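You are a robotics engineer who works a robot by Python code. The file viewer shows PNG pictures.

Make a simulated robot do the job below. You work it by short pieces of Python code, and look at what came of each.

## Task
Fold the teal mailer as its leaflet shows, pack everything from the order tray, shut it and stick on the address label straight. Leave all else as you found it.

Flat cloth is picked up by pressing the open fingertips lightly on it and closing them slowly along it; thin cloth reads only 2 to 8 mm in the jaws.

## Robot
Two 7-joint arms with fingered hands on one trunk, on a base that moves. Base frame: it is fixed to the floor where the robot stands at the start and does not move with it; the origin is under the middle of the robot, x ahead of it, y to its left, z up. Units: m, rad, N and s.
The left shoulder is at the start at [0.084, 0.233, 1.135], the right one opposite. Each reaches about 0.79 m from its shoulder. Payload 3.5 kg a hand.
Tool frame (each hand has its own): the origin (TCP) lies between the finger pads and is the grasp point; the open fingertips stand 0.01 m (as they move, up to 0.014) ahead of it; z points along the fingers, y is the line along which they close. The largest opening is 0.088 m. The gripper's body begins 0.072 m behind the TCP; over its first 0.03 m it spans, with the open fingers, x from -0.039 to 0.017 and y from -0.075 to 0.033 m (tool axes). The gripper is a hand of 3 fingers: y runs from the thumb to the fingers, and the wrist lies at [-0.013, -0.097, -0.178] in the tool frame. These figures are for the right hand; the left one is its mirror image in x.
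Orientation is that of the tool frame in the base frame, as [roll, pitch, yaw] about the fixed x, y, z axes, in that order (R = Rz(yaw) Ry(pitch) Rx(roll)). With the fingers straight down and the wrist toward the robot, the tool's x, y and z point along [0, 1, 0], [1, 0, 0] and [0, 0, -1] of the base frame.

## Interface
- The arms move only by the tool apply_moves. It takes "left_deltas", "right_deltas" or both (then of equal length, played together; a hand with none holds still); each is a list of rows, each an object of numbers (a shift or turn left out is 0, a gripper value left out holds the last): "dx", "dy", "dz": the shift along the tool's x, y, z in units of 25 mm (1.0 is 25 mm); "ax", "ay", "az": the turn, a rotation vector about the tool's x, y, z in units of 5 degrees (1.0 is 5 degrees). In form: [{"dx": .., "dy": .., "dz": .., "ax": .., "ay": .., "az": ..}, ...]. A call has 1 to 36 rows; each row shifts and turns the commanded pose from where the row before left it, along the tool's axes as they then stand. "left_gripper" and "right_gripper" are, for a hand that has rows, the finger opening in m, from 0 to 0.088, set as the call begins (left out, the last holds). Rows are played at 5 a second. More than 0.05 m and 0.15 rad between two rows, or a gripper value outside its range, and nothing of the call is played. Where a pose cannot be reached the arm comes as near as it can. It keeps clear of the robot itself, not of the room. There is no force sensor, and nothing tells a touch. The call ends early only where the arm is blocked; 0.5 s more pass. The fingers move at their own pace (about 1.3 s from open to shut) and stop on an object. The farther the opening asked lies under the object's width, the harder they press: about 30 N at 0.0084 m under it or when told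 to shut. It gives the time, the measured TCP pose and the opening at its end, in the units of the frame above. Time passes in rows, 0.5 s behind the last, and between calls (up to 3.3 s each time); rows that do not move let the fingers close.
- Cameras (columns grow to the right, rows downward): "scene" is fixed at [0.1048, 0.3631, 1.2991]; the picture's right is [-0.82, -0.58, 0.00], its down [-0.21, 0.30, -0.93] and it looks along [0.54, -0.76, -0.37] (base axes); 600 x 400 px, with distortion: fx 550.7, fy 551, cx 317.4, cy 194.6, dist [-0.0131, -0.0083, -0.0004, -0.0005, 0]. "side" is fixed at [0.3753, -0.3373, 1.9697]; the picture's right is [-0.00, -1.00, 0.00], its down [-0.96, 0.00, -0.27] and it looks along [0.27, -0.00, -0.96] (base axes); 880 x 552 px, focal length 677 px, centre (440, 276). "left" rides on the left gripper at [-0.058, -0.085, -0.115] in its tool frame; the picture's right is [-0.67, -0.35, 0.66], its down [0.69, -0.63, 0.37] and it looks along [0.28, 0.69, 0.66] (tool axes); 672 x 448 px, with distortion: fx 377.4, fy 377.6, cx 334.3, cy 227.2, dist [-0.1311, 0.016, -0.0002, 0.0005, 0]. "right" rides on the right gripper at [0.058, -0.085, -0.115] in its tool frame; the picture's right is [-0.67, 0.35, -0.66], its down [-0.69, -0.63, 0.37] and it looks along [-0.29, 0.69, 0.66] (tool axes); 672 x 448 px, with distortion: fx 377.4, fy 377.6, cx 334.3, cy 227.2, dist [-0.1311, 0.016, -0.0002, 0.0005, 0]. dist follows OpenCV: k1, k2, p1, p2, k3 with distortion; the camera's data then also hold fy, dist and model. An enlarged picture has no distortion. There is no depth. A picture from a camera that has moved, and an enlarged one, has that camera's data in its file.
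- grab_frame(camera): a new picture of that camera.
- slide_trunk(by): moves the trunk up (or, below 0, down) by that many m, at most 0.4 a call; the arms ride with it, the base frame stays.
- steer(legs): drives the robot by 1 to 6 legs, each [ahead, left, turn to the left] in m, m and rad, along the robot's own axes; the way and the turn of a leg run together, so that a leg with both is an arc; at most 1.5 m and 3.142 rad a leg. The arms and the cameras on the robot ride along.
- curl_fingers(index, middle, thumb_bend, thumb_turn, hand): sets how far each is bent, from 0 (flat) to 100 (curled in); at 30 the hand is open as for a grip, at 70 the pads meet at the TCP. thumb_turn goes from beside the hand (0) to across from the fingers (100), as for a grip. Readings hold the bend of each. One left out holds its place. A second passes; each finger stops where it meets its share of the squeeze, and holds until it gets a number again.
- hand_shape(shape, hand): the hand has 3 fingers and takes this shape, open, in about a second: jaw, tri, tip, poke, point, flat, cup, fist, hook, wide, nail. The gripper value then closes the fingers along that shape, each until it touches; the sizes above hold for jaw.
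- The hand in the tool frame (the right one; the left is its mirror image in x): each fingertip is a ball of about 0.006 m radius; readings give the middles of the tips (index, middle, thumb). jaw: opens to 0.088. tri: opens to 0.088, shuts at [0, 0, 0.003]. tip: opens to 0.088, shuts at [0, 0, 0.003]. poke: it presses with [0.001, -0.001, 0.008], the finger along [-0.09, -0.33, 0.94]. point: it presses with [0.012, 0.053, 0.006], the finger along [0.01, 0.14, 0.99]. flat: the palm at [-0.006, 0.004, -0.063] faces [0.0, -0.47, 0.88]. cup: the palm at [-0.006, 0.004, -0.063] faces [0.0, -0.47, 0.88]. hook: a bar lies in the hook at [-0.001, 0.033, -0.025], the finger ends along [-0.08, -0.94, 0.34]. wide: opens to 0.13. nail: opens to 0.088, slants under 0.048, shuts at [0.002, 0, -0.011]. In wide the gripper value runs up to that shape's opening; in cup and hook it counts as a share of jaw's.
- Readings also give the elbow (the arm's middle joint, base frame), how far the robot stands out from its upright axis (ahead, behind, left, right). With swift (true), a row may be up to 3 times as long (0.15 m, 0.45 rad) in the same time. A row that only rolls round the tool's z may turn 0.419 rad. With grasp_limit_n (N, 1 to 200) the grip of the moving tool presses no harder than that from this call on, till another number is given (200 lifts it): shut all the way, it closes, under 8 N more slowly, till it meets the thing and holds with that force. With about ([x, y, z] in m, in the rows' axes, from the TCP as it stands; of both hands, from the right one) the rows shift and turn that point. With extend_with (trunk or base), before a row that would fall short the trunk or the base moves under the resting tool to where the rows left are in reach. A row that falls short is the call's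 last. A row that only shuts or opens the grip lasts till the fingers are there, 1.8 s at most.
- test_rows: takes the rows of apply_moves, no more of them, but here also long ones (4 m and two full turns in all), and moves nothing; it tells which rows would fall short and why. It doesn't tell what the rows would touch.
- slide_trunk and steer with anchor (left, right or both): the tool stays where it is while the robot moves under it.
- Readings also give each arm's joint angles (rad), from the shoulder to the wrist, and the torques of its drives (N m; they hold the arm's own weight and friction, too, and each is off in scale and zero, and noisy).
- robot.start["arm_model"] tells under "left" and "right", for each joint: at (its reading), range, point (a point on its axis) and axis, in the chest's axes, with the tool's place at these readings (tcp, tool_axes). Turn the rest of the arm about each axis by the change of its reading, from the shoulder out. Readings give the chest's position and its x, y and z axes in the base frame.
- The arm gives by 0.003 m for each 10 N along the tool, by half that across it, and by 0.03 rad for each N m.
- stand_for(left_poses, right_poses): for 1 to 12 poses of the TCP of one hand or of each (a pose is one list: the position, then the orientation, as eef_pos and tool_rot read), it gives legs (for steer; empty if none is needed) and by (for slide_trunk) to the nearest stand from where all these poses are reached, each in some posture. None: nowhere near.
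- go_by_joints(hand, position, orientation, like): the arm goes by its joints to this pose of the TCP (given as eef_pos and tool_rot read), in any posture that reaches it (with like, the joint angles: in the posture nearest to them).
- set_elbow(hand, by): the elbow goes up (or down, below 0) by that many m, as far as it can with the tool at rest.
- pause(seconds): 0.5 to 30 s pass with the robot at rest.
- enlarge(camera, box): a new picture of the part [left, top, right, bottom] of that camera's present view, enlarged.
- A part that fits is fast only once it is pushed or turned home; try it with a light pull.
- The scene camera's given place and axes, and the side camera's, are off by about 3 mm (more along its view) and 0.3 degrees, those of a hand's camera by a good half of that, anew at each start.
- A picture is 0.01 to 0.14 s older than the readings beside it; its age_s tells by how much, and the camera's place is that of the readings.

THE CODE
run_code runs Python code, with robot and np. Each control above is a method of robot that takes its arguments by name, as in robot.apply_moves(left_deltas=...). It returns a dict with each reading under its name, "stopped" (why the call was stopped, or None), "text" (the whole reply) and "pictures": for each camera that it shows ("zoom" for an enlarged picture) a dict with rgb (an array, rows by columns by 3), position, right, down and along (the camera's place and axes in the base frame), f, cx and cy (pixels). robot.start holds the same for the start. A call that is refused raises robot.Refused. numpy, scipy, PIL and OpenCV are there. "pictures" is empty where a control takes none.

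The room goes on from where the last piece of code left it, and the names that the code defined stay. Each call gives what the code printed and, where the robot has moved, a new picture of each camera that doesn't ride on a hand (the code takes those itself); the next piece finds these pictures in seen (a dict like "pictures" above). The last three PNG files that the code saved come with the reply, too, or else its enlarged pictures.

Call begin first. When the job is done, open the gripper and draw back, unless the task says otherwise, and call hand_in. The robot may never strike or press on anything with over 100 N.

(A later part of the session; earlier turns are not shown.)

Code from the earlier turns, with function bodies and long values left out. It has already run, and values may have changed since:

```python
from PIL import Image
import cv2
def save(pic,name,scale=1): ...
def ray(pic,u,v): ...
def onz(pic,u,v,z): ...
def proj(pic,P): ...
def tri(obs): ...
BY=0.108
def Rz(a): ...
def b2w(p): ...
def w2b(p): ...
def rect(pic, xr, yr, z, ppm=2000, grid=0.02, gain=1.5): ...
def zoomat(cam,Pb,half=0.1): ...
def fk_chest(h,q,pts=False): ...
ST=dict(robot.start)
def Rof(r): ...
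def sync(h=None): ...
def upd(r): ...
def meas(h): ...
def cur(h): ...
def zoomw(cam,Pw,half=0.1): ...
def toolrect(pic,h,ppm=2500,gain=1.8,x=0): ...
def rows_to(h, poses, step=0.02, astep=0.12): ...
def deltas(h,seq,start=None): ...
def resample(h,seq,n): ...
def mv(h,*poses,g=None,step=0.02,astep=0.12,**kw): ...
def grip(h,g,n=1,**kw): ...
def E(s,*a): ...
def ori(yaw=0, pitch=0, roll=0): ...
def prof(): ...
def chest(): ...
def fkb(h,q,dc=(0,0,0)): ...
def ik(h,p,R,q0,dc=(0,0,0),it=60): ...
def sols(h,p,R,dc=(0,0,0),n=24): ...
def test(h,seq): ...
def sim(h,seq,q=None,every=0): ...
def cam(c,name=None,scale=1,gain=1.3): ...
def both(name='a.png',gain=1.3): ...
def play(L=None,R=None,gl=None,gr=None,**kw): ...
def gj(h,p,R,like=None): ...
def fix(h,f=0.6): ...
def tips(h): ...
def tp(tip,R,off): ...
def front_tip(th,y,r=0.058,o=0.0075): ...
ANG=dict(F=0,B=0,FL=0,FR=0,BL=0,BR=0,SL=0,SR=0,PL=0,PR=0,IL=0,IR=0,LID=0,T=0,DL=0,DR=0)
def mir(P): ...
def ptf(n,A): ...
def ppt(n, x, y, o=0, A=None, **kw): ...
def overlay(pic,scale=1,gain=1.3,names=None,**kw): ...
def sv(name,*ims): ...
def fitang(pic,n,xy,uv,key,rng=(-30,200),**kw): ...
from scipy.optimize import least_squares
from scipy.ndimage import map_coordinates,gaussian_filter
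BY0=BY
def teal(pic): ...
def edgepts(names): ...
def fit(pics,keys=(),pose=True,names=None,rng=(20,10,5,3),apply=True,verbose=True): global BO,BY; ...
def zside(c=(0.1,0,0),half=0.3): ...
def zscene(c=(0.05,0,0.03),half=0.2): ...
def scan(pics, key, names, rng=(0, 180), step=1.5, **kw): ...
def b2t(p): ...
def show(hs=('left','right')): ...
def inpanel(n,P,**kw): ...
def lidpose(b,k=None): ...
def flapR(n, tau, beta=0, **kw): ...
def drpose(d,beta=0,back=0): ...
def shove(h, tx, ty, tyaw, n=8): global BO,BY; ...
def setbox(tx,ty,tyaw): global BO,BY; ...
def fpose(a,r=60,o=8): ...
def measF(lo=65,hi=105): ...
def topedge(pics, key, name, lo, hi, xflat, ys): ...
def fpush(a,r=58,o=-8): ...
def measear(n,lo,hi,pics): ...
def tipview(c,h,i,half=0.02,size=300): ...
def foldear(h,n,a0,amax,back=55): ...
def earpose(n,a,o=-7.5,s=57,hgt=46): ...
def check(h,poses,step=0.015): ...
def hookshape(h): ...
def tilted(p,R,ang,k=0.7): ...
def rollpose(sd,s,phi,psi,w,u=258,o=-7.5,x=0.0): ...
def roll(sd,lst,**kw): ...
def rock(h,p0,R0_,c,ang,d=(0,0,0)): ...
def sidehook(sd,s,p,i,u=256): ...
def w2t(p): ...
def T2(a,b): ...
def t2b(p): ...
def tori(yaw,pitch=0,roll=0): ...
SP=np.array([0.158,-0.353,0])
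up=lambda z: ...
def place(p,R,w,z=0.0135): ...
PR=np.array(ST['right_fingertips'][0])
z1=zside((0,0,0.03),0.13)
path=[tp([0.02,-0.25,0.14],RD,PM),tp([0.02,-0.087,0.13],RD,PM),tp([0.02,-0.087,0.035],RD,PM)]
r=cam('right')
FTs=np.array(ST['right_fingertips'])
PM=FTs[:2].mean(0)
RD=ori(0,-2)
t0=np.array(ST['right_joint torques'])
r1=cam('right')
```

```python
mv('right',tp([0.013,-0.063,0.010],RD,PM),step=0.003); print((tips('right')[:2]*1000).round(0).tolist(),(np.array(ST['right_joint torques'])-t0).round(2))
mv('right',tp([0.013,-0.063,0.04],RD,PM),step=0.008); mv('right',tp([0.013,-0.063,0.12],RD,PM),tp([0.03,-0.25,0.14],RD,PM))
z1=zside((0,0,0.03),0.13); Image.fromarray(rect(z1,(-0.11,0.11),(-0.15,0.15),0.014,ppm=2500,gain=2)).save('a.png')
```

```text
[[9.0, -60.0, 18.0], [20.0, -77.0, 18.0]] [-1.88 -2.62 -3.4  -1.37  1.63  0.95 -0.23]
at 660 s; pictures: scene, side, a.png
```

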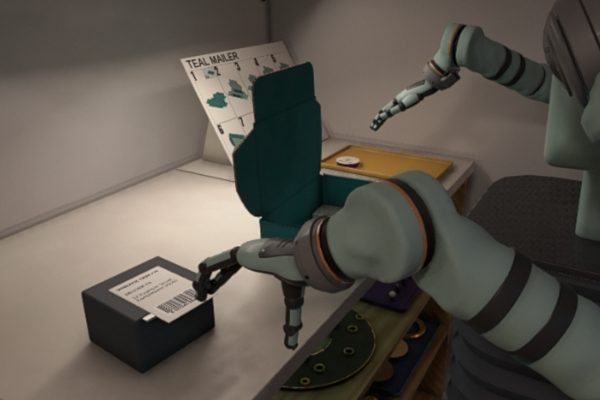

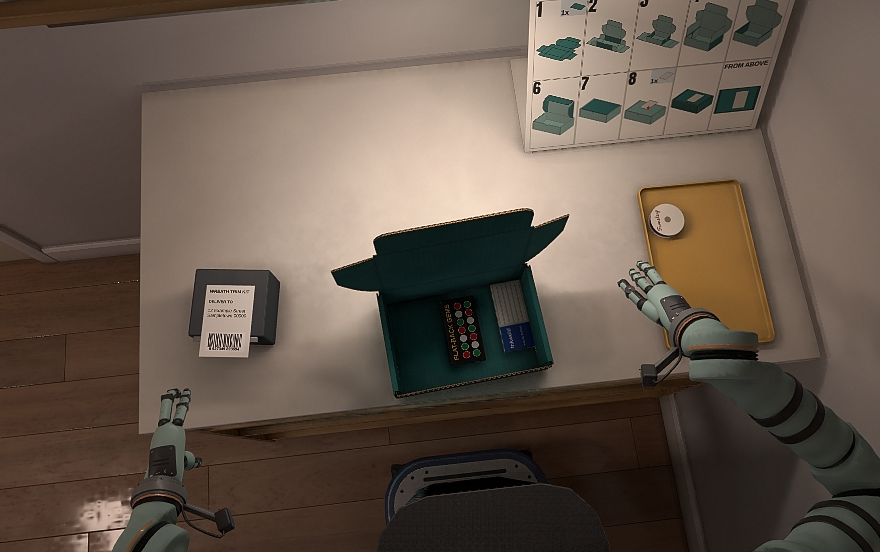

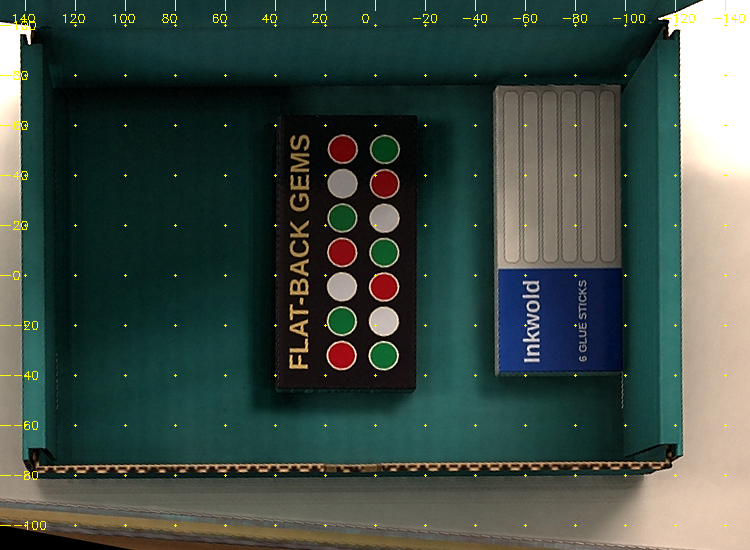

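```python
BO=b2w([0.001,0.0138,0])
upd(robot.hand_shape(shape='jaw',hand='left')); grip('left',0.088)
RLs=ori(-90,25); ftl=np.array([0.002,0.0495,0.0025])
path=[([-0.06,0.3,0.16],ori(-45,15)),tp([0.012,0.15,0.12],RLs,ftl),tp([0.012,0.145,0.06],RLs,ftl)]
RLs=ori(-90,-5); path=[([-0.06,0.3,0.16],ori(-45,15)),tp([0.012,0.15,0.12],RLs,ftl),tp([0.012,0.145,0.014],RLs,ftl),tp([0.012,0.1335,0.014],RLs,ftl)]
check('left',path); mv('left',*path[:2]); fix('left'); mv('left',*path[2:],step=0.012)
mv('right',tp([0.015,-0.088,0.12],RD,PM),tp([0.015,-0.088,0.03],RD,PM)); fix('right'); mv('right',tp([0.015,-0.088,0.011],RD,PM),step=0.004); t0=np.array(ST['right_joint torques'])
mv('right',tp([0.013,-0.058,0.011],RD,PM),step=0.003); print((tips('right')[:2]*1000).round(0).tolist(),(np.array(ST['right_joint torques'])-t0).round(2))
mv('right',tp([0.013,-0.061,0.04],RD,PM),step=0.008); mv('right',tp([0.013,-0.063,0.12],RD,PM),tp([0.03,-0.25,0.14],RD,PM))
z1=zside((0,0,0.03),0.13); Image.fromarray(rect(z1,(-0.11,0.11),(-0.15,0.15),0.014,ppm=2500,gain=2)).save('a.png'); show()
```

```text
[[6.0, -53.0, 14.0], [22.0, -72.0, 18.0]] [ 2.25 -3.    0.95  2.29 -0.33  0.14 -0.07]
left p [  9.9 180.7  21.5] err [-0.1 -1.9  0.7] w 0.082 elbT [-0.25  0.43  0.17] q [ 0.41  0.66 -0.44  1.78  1.71 -1.69 -0.36]
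right p [ -47.4 -247.5  134.4] err [-2.2  1.4 -0.3] w 0.0324 elbT [-0.31 -0.43  0.19] q [ 0.22  0.83 -0.2   2.39  1.27 -2.    1.34]
at 680 s; pictures: scene, side, a.png
```

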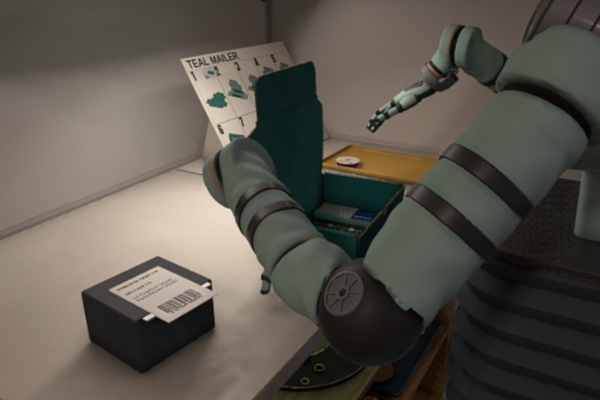

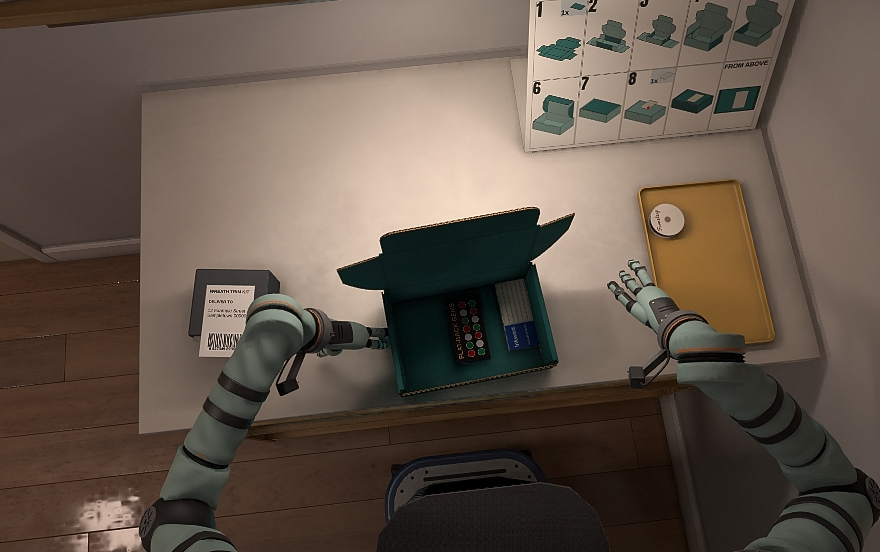

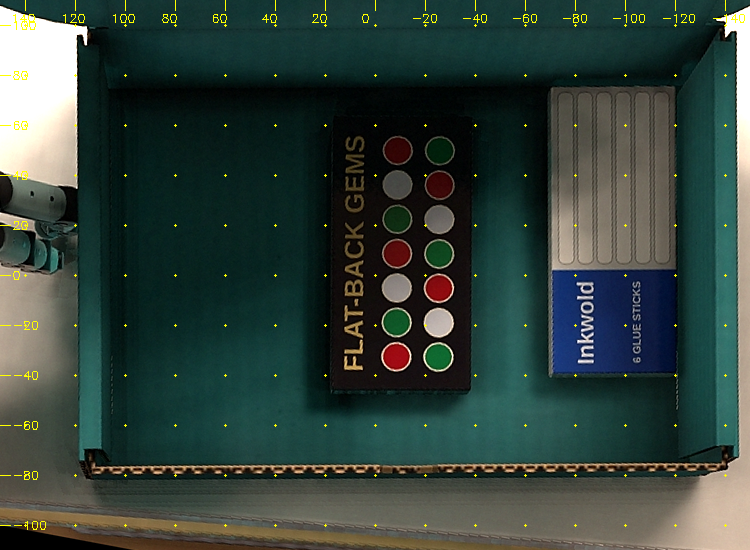

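```python
BO=b2w([0.0,-0.008,0])
p,R=cur('left'); mv('left',(p+[0,0.01,0],R),(p+[-0.02,0.01,0.11],R))
upd(robot.hand_shape(shape='point',hand='left')); upd(robot.pause(seconds=1.2)); PL=np.array(ST['left_fingertips'][0]); print(ST['left_fingertips'])
RP=ori(-90,-4); path=[tp([-0.052,-0.072,0.12],RP,PL),tp([-0.052,-0.072,0.03],RP,PL)]; check('left',path); mv('left',*path); fix('left')
mv('left',tp([-0.052,-0.073,0.0115],RP,PL),step=0.005); print(tips('left')[0],meas('left')[0]-cur('left')[0])
mv('left',tp([-0.041,-0.073,0.0115],RP,PL),step=0.003); print(tips('left')[0])
mv('left',tp([-0.039,-0.048,0.0115],RP,PL),step=0.003); print(tips('left')[0])
l=cam('left'); z1=zside((0,0,0.03),0.13); sv('a.png',overlay(l,gain=1.8,names=['T']),rect(z1,(-0.11,0.11),(-0.15,0.15),0.014,ppm=2000,gain=2))
```

```text
[[-0.0118, 0.0534, 0.0], [0.0082, -0.0063, -0.0482], [-0.0151, 0.0258, -0.0227]]
[-0.0515 -0.0733  0.0119] [ 0.0003 -0.0003  0.0005]
[-0.0409 -0.0736  0.011 ]
[-0.0385 -0.0469  0.0114]
at 693 s; pictures: scene, side, a.png
```

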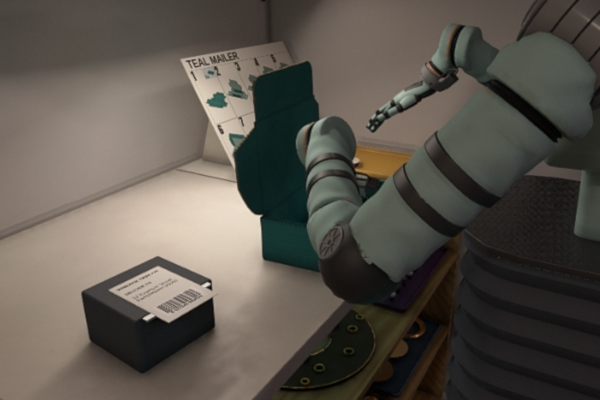

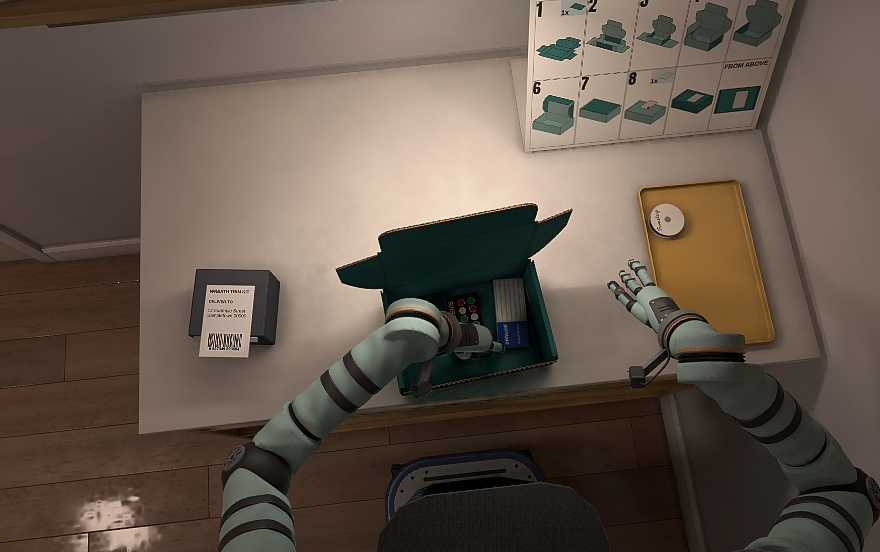

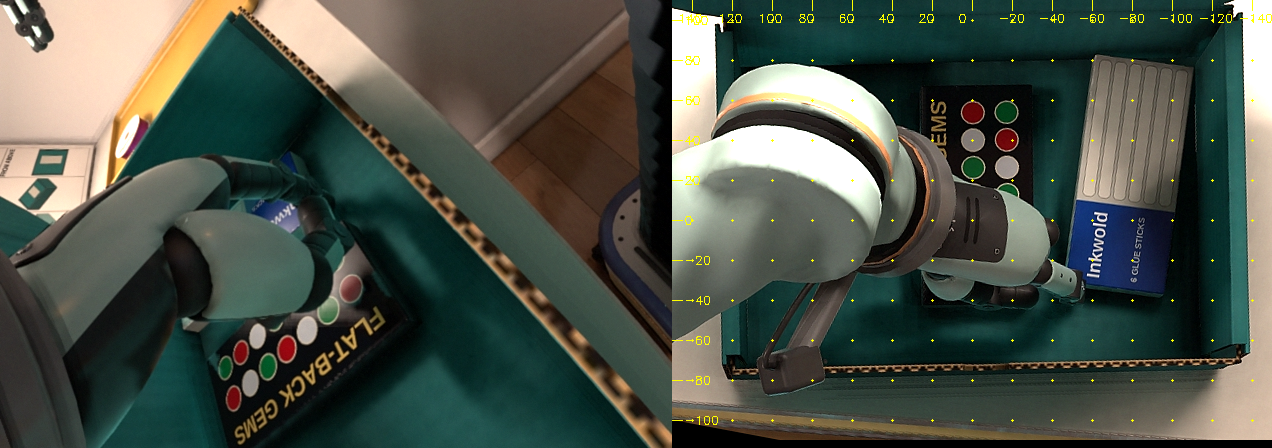

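```python
mv('left',tp([-0.046,-0.046,0.0125],RP,PL),tp([-0.046,-0.046,0.12],RP,PL),tp([-0.05,0.16,0.14],RP,PL))
z1=zside((0,0,0.03),0.13); sv('a.png',rect(z1,(-0.10,0.10),(-0.14,0.14),0.0765,ppm=4000,gain=2.5,grid=0.01))
```

```text
at 698 s; pictures: scene, side, a.png
```

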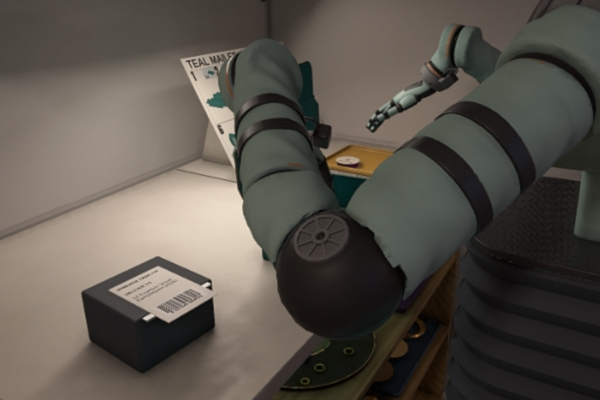

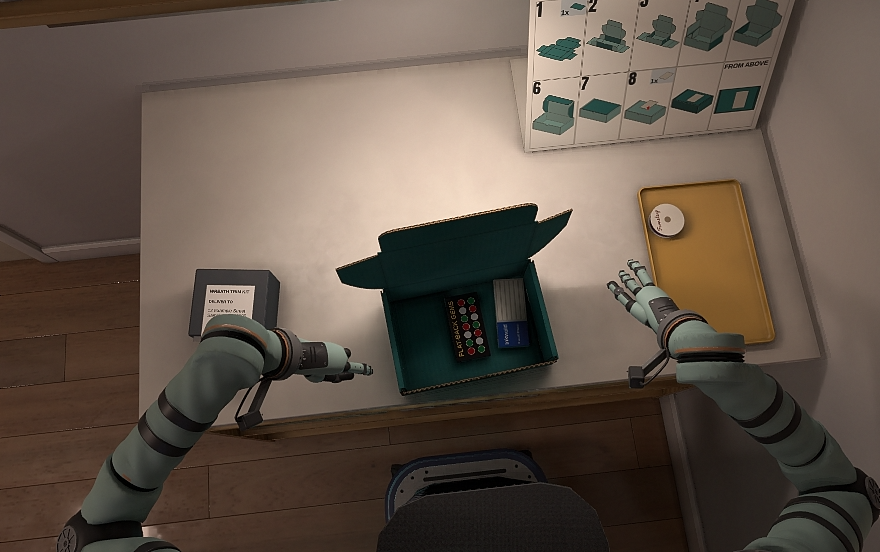

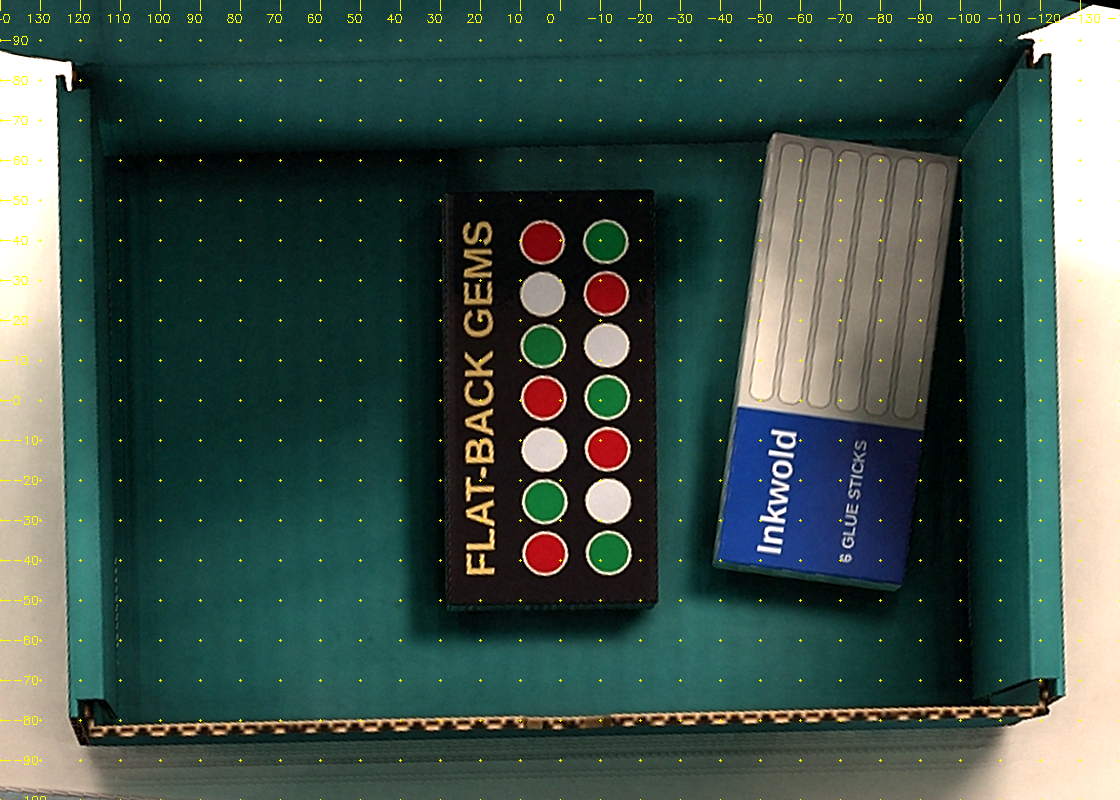

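```python
BO=b2w([0.0034,0,0]); BY=BY+np.radians(1.28); ANG.update(F=86.4,B=87.4,FL=90,FR=90,BL=90,BR=90)
XR,YR,PPM=(-0.12,0.12),(-0.16,0.16),2000
def rimfeat(pic):
    im=rect(pic,XR,YR,0.0765,ppm=PPM,grid=0,gain=1).astype(np.float32); return cv2.GaussianBlur((im[...,0]+4)/(im[...,0]+im[...,1]+8),(0,0),1.0)
TPL=rimfeat(z1); _x=np.arange(XR[1],XR[0],-1/PPM)[:TPL.shape[0],None]; _y=np.arange(YR[1],YR[0],-1/PPM)[None,:TPL.shape[1]]
def fitrim(pic=None,use='LRF',apply=True):
    global BO,BY
    pic=pic or zside((0,0,0.03),0.14); I=rimfeat(pic); M=np.zeros(TPL.shape,bool)
    if 'L' in use: M|=(_y>0.118)&(_y<0.131)&(_x>-0.088)&(_x<0.07)
    if 'R' in use: M|=(_y<-0.118)&(_y>-0.131)&(_x>-0.088)&(_x<0.07)
    if 'F' in use: M|=(np.abs(_y)<0.12)&(_x>-0.087)&(_x<-0.079)
    rr,cc=np.nonzero(M); rr,cc=rr[::3],cc[::3]; X=XR[1]-rr/PPM; Y=YR[1]-cc/PPM; T=TPL[rr,cc]
    def res(v,I):
        c,s=np.cos(np.radians(v[2])),np.sin(np.radians(v[2])); x=c*X-s*Y+v[0]/1000; y=s*X+c*Y+v[1]/1000
        return map_coordinates(I,[(XR[1]-x)*PPM,(YR[1]-y)*PPM],order=1,mode='nearest')-T
    best=min(((np.abs(res((a,b,c),I)).mean(),a,b,c) for a in range(-16,17,2) for b in range(-16,17,2) for c in np.arange(-6,6.1,1)))
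    v=least_squares(res,best[1:],args=(I,),loss='soft_l1',f_scale=0.03,diff_step=None,x_scale=1).x
    e=np.abs(res(v,I)).mean()
    if apply: BO=b2w([v[0]/1000,v[1]/1000,0]); BY=BY+np.radians(v[2])
    print('rim',v.round(1),'e %.3f'%e,'table',(w2t(BO)*1000).round(1),'yaw %.1f'%np.degrees(BY-BY0)); return pic
fitrim(z1)
RP=ori(-90,-4); mv('left',tp([-0.03,-0.10,0.125],RP,PL),tp([-0.03,-0.1045,0.04],RP,PL)); fix('left'); mv('left',tp([-0.03,-0.1055,0.0118],RP,PL),step=0.005); print(tips('left')[0],meas('left')[0]-cur('left')[0])
mv('left',tp([-0.03,-0.099,0.0118],RP,PL),tp([-0.02,-0.1045,0.0118],RP,PL),tp([0.01,-0.1045,0.0118],RP,PL),tp([0.028,-0.103,0.0118],RP,PL),tp([0.024,-0.088,0.0118],RP,PL),step=0.004)
mv('left',tp([0.02,-0.094,0.0125],RP,PL),tp([0.01,-0.094,0.125],RP,PL),tp([-0.05,0.16,0.14],RP,PL))
z1=fitrim(); sv('a.png',rect(z1,(-0.11,0.11),(-0.15,0.15),0.014,ppm=2500,gain=2))
```

```text
rim [0. 0. 0.] e 0.000 table [ 0.8 12.9  0. ] yaw 5.5
[-0.0303 -0.1042  0.0111] [-0.0011  0.0004 -0.0009]
rim [ 0.6  0.4 -0. ] e 0.005 table [ 1.3 13.4  0. ] yaw 5.4
at 714 s; pictures: scene, side, a.png
```

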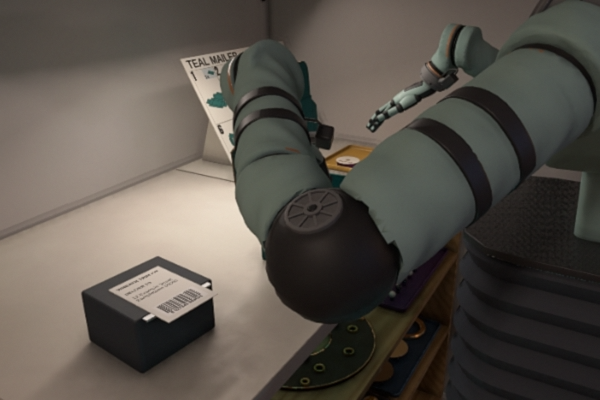

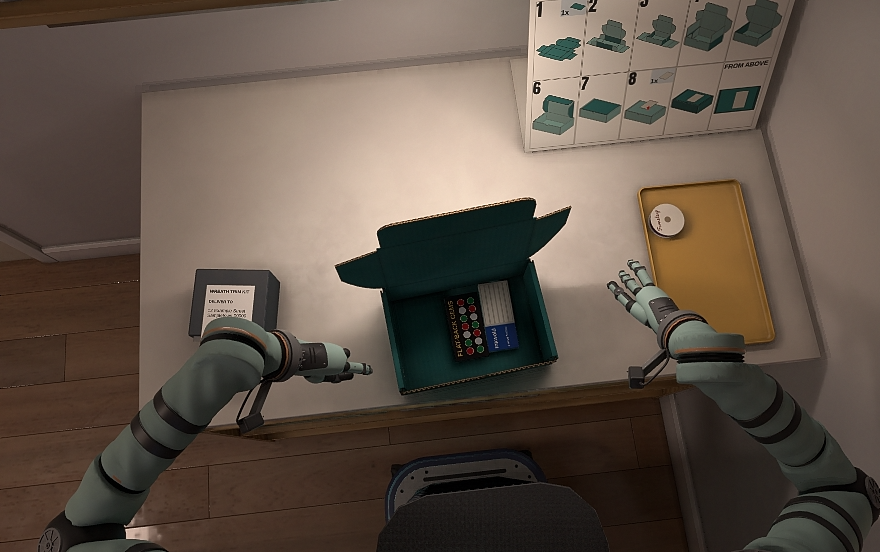

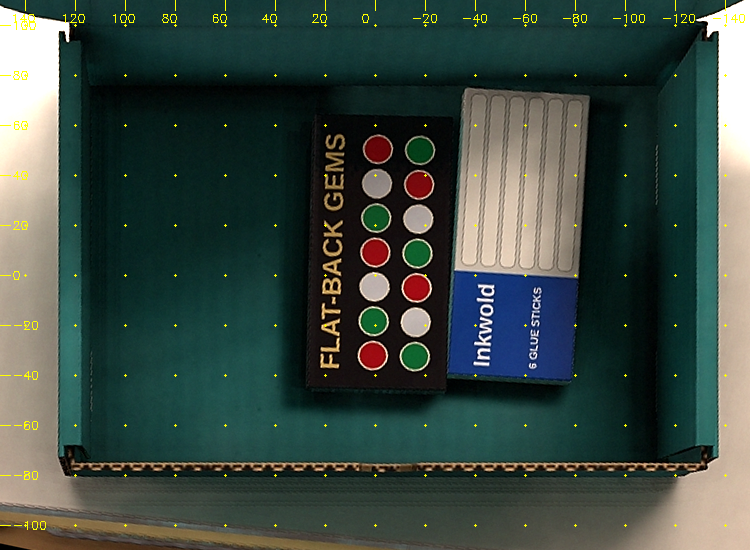

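```python
mv('left',tp([-0.06,0.27,0.15],RP,PL))
upd(robot.hand_shape(shape='jaw',hand='right')); grip('right',0.076)
path=[(t2b(SP+up(0.11)),tori(0)),(t2b(SP+up(0.04)),tori(0))]; check('right',path); mv('right',*path); fix('right')
for z in (0.022,0.0145):
    mv('right',(t2b(SP+up(z)),tori(0)),step=0.005); print(z,((meas('right')[0]-cur('right')[0])*1000).round(1),(tips('right')[:,2]*1000).round(1))
r1=cam('right'); grip('right',0.0,n=4,grasp_limit_n=8); print(ST['right_width'],(tips('right')[:,2]*1000).round(1))
mv('right',(t2b(SP+up(0.03)),tori(0)),step=0.005); mv('right',(t2b(SP+up(0.07)),tori(0)),step=0.012); print(ST['right_width'])
r=cam('right'); sv('a.png',overlay(r1,names=['T']),overlay(r,names=['T']))
```

```text
0.022 [-0.9 -0.6  1.1] [21.  20.6 20.5]
0.0145 [-0.6 -0.8  1.3] [13.7 13.3 13.2]
0.0518 [13.5 12.6 13.1]
0.0515
at 728 s; pictures: scene, side, a.png
```

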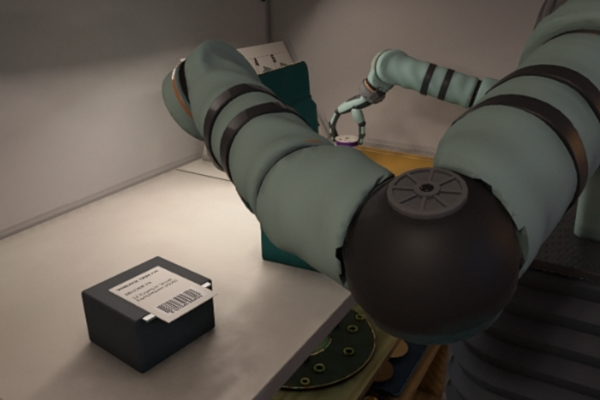

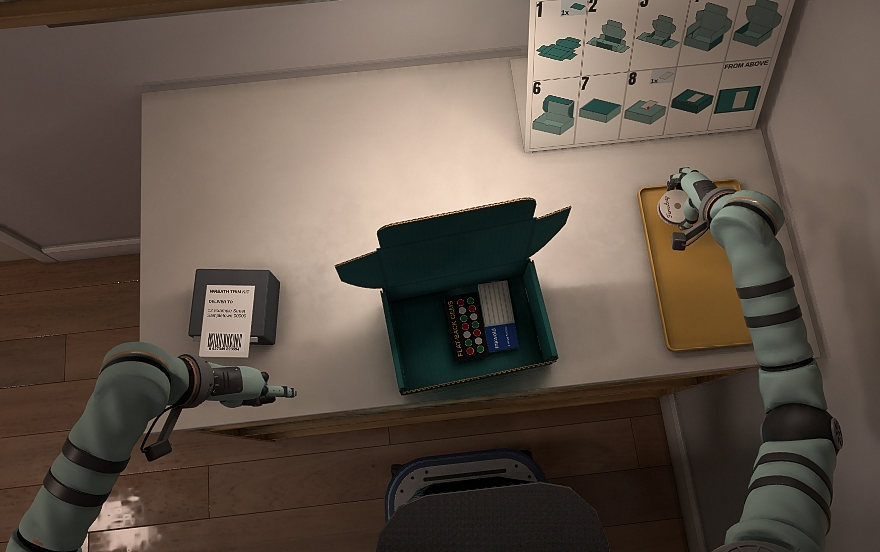

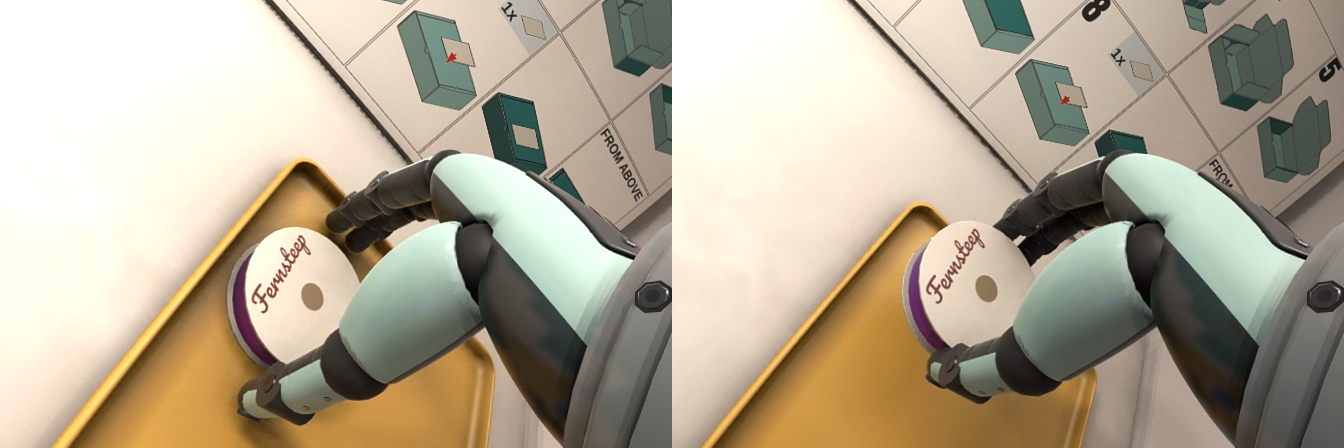

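```python
RS=ori(12); path=[(t2b(SP+up(0.12)),tori(0)),([0.01,-0.3,0.125],ori(10)),([-0.005,-0.1,0.125],ori(30)),([-0.002,0.06,0.115],RS),([-0.002,0.06,0.04],RS)]; check('right',path)
mv('right',*path[:4],step=0.02); fix('right'); mv('right',path[4],step=0.015); mv('right',([-0.002,0.06,0.015],RS),step=0.005); print('down',((meas('right')[0]-cur('right')[0])*1000).round(1))
grip('right',0.072); upd(robot.pause(seconds=0.5)); print(ST['right_width']); r=cam('right')
mv('right',([-0.002,0.06,0.04],RS),step=0.006); r2=cam('right'); sv('a.png',overlay(r,gain=1.8,names=['T']),overlay(r2,gain=1.8,names=['T']))
```

```text
down [ 0.4 -0.2  0.2]
0.0732
at 741 s; pictures: scene, side, a.png
```

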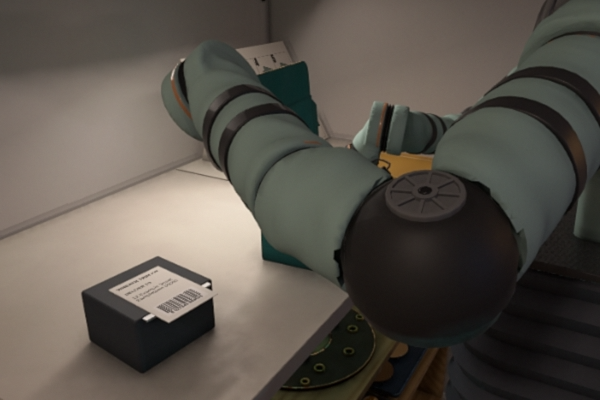

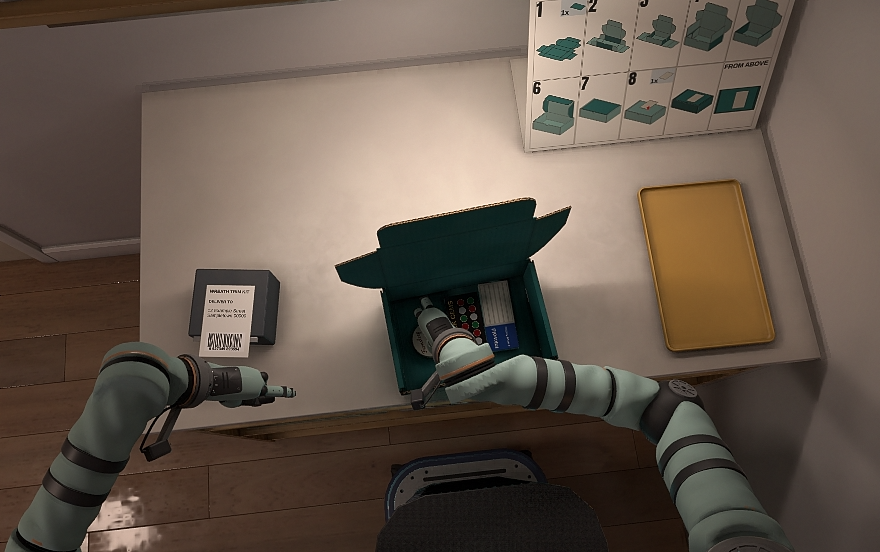

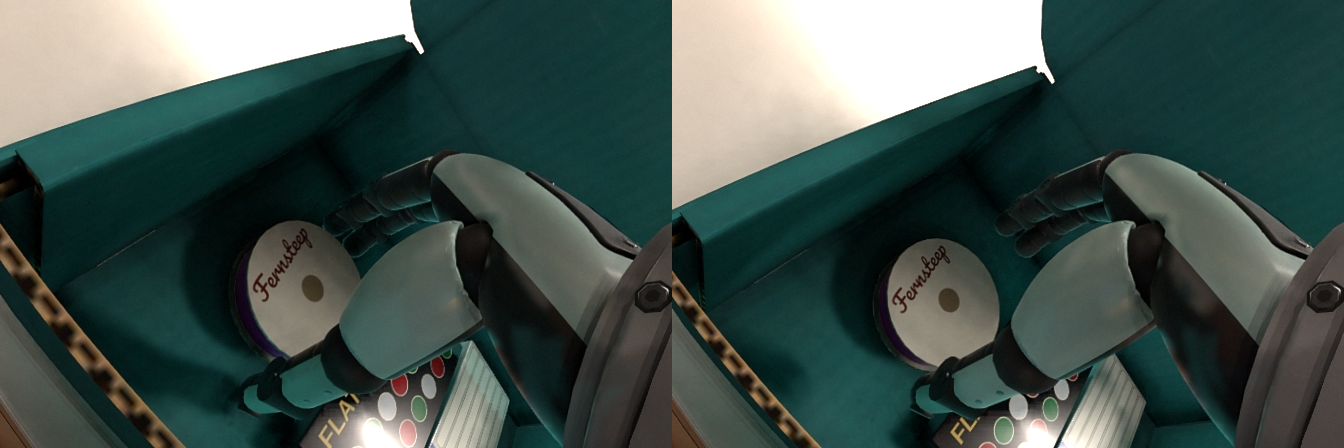

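```python
mv('right',([-0.005,0.06,0.12],RS),([-0.02,-0.1,0.13],ori(40)),([-0.05,-0.22,0.14],ori(60,10)))
z1=fitrim(); z0=zside(); fit([z0],keys=['LID','T','DL','DR'],pose=False,names=['LID','T','DL','DR'],rng=(8,4,3))
sv('a.png',rect(z1,(-0.11,0.11),(-0.15,0.15),0.016,ppm=2000,gain=2),overlay(z0)); show(); print(chest()[1])
```

```text
rim [-0.  0. -0.] e 0.005 table [ 1.3 13.4  0. ] yaw 5.4
fit  {'LID': -1.6, 'T': 3.0, 'DL': -4.0, 'DR': -21.2} n [73] med 0.66
left p [-50.8 323.7 153.2] err [-2.6  0.5 -0.5] w 0.0805 elbT [-0.33  0.55  0.3 ] q [ 0.16  1.27 -0.09  2.11  2.25 -1.63 -0.4 ]
right p [ -51.8 -221.6  138.4] err [-1.8 -1.5 -1.6] w 0.0732 elbT [-0.32 -0.47  0.24] q [ 0.2   1.06 -0.17  2.1   1.92 -1.3  -0.22]
[-0.4215  0.0532  0.3878]
at 746 s; pictures: scene, side, a.png
```

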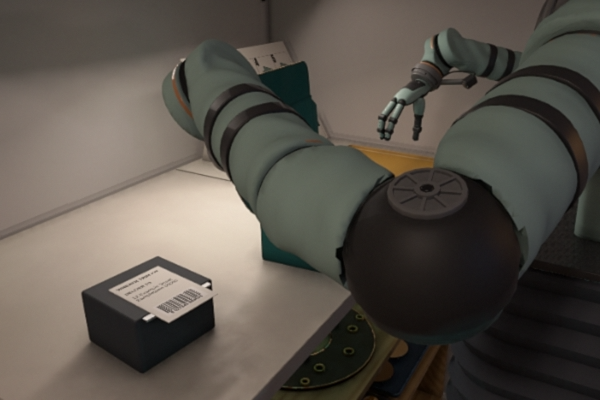

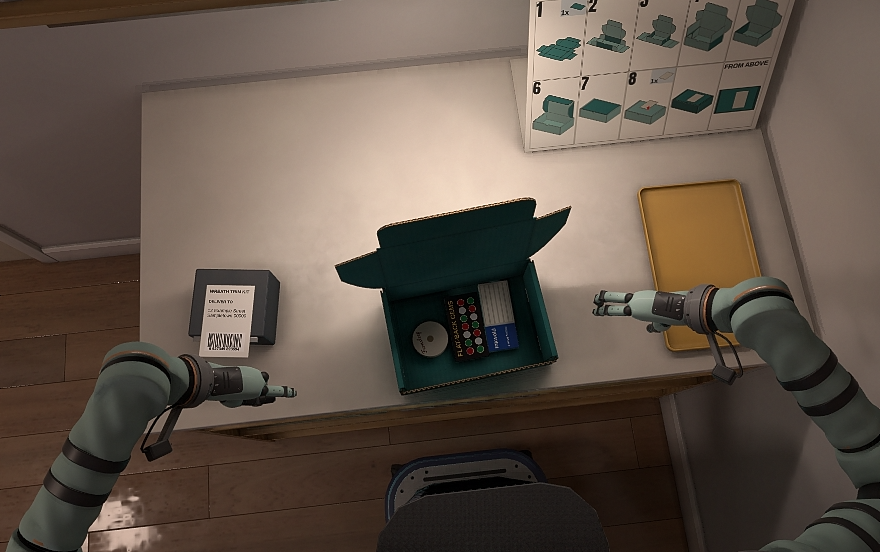

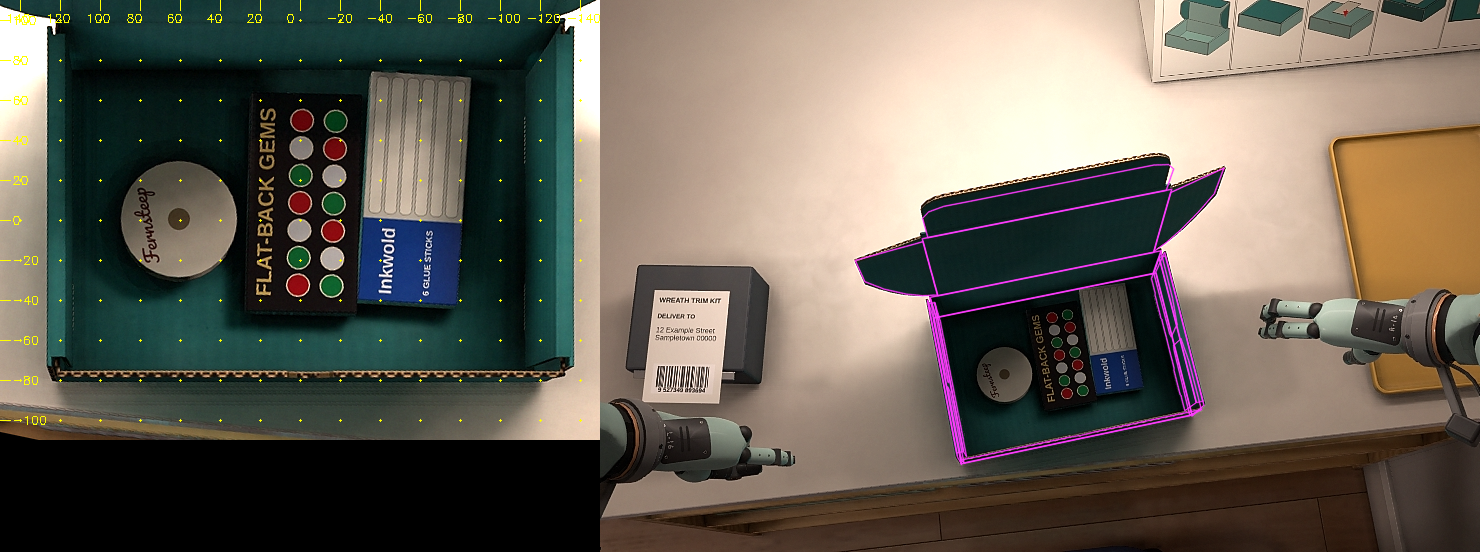

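```python
ANG.update(LID=-0.5,T=0,DL=-3,DR=-20)
def dpose(sd,d,beta=0,back=0,tau=30,fx=250,e=20):
    n='D'+sd; sg=1 if sd=='L' else -1; R=flapR(n,tau,beta,**{n:d}); return (ppt(n,fx,sg*(112+e),0,**{n:d})-back*R[:,2],R)
for tau in (20,35,45):
  for sd,h in (('R','right'),('L','left')):
    d0=ANG['D'+sd]
    s=rows_to(h,[dpose(sd,d0,10,0.09,tau),dpose(sd,d0,10,0,tau)]+[dpose(sd,d,18,0,tau) for d in range(0,93,4)]); print(tau,end=' '); sim(h,s)
    s=resample(h,s,36); print('   ',robot.test_rows(**{h+'_deltas':deltas(h,s)})['text'].split('\n')[0][:200])
```

```text
20 right sim end q [ 0.32 -0.38 -0.39  1.64 -0.89 -1.9   2.98] elb [-0.31 -0.07  0.13] wr [-0.06  0.03  0.23] margin 0.02 err 0.0105 min|q6| 0.42
    every row is in reach
20 left sim end q [ 0.36 -0.38 -0.3   1.52 -1.01 -2.08  2.98] elb [-0.27  0.15  0.13] wr [-0.04  0.01  0.2 ] margin 0.02 err 0.0987 min|q6| 0.47
    left hand would fall short: row 36 (row 36: the arm would meet the robot's body; short by 0.001 m and 0.07 rad; another posture of the arm reaches the last pose; with extend_with the robot looks for a
35 right sim end q [ 0.47 -0.36 -0.36  1.65 -0.47 -2.27  2.98] elb [-0.27 -0.08  0.14] wr [-0.04  0.03  0.27] margin 0.02 err 0.0002 min|q6| 0.78
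    right hand would fall short: row 35, 36 (row 35: the arm would meet the robot's body; short by 0.001 m and 0.07 rad; another posture of the arm reaches the last pose; with extend_with the robot looks 
35 left sim end q [ 0.48 -0.38 -0.23  1.55 -0.7  -2.33  2.98] elb [-0.24  0.15  0.14] wr [-0.01  0.01  0.24] margin 0.02 err 0.0859 min|q6| 0.85
    left hand would fall short: row 34, 35, 36 (row 34: joint 5, 6 at its end (1 is at the shoulder); short by 0.003 m and 0.087 rad; another posture of the arm reaches the last pose; with extend_with the
45 right sim end q [ 0.56 -0.38 -0.27  1.63 -0.27 -2.47  2.98] elb [-0.25 -0.07  0.15] wr [-0.02  0.03  0.3 ] margin 0.02 err 0.0002 min|q6| 0.99
    right hand would fall short: row 35, 36 (row 35: the arm would meet the robot's body; short by 0.002 m and 0.087 rad; the last pose is in reach with the trunk moved by 0.05 m; with extend_with the rob
45 left sim end q [ 0.58 -0.38 -0.13  1.54 -0.52 -2.5   2.98] elb [-0.22  0.14  0.16] wr [0.01 0.03 0.27] margin 0.02 err 0.0939 min|q6| 1.05
    left hand would fall short: row 32, 33, 34, 35, 36 (row 32: the arm would meet the robot's body; short by 0.002 m and 0.087 rad; another posture of the arm reaches the last pose; with extend_with the
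at 746 s; pictures: scene, side
```

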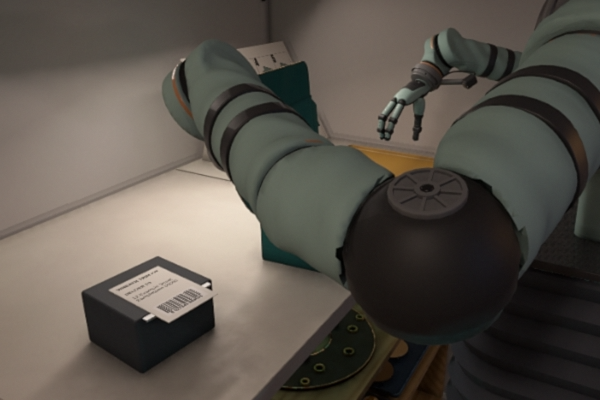

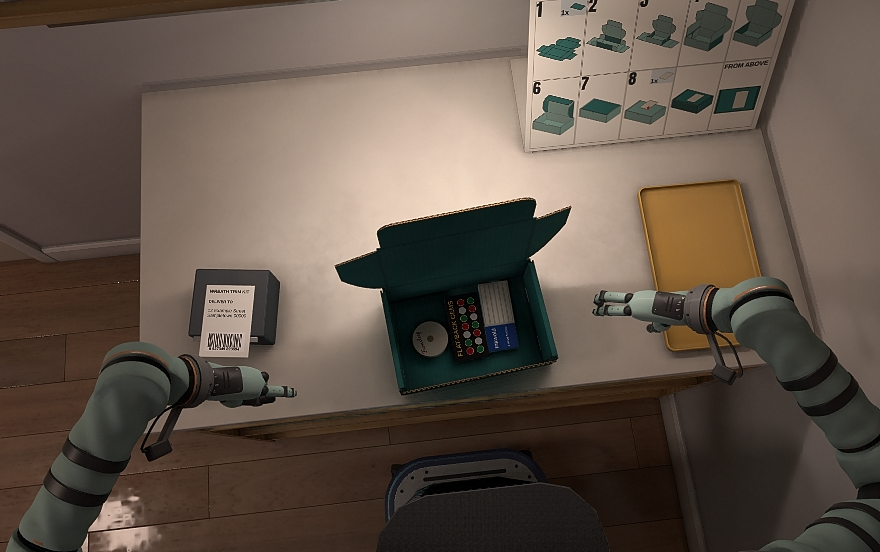

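```python
import inspect
print(ANG)
p1=robot.grab_frame(camera='side')['pictures']['side']
p2=robot.grab_frame(camera='scene')['pictures']['scene']
sv('a.png',p1['rgb']); sv('b.png',p2['rgb'])
```

```text
{'F': 86.4, 'B': 87.4, 'FL': 90, 'FR': 90, 'BL': 90, 'BR': 90, 'SL': 90, 'SR': 90, 'PL': 90, 'PR': 90, 'IL': 90, 'IR': 90, 'LID': -0.5, 'T': 0, 'DL': -3, 'DR': -20}
at 746 s; pictures: a.png, b.png
```

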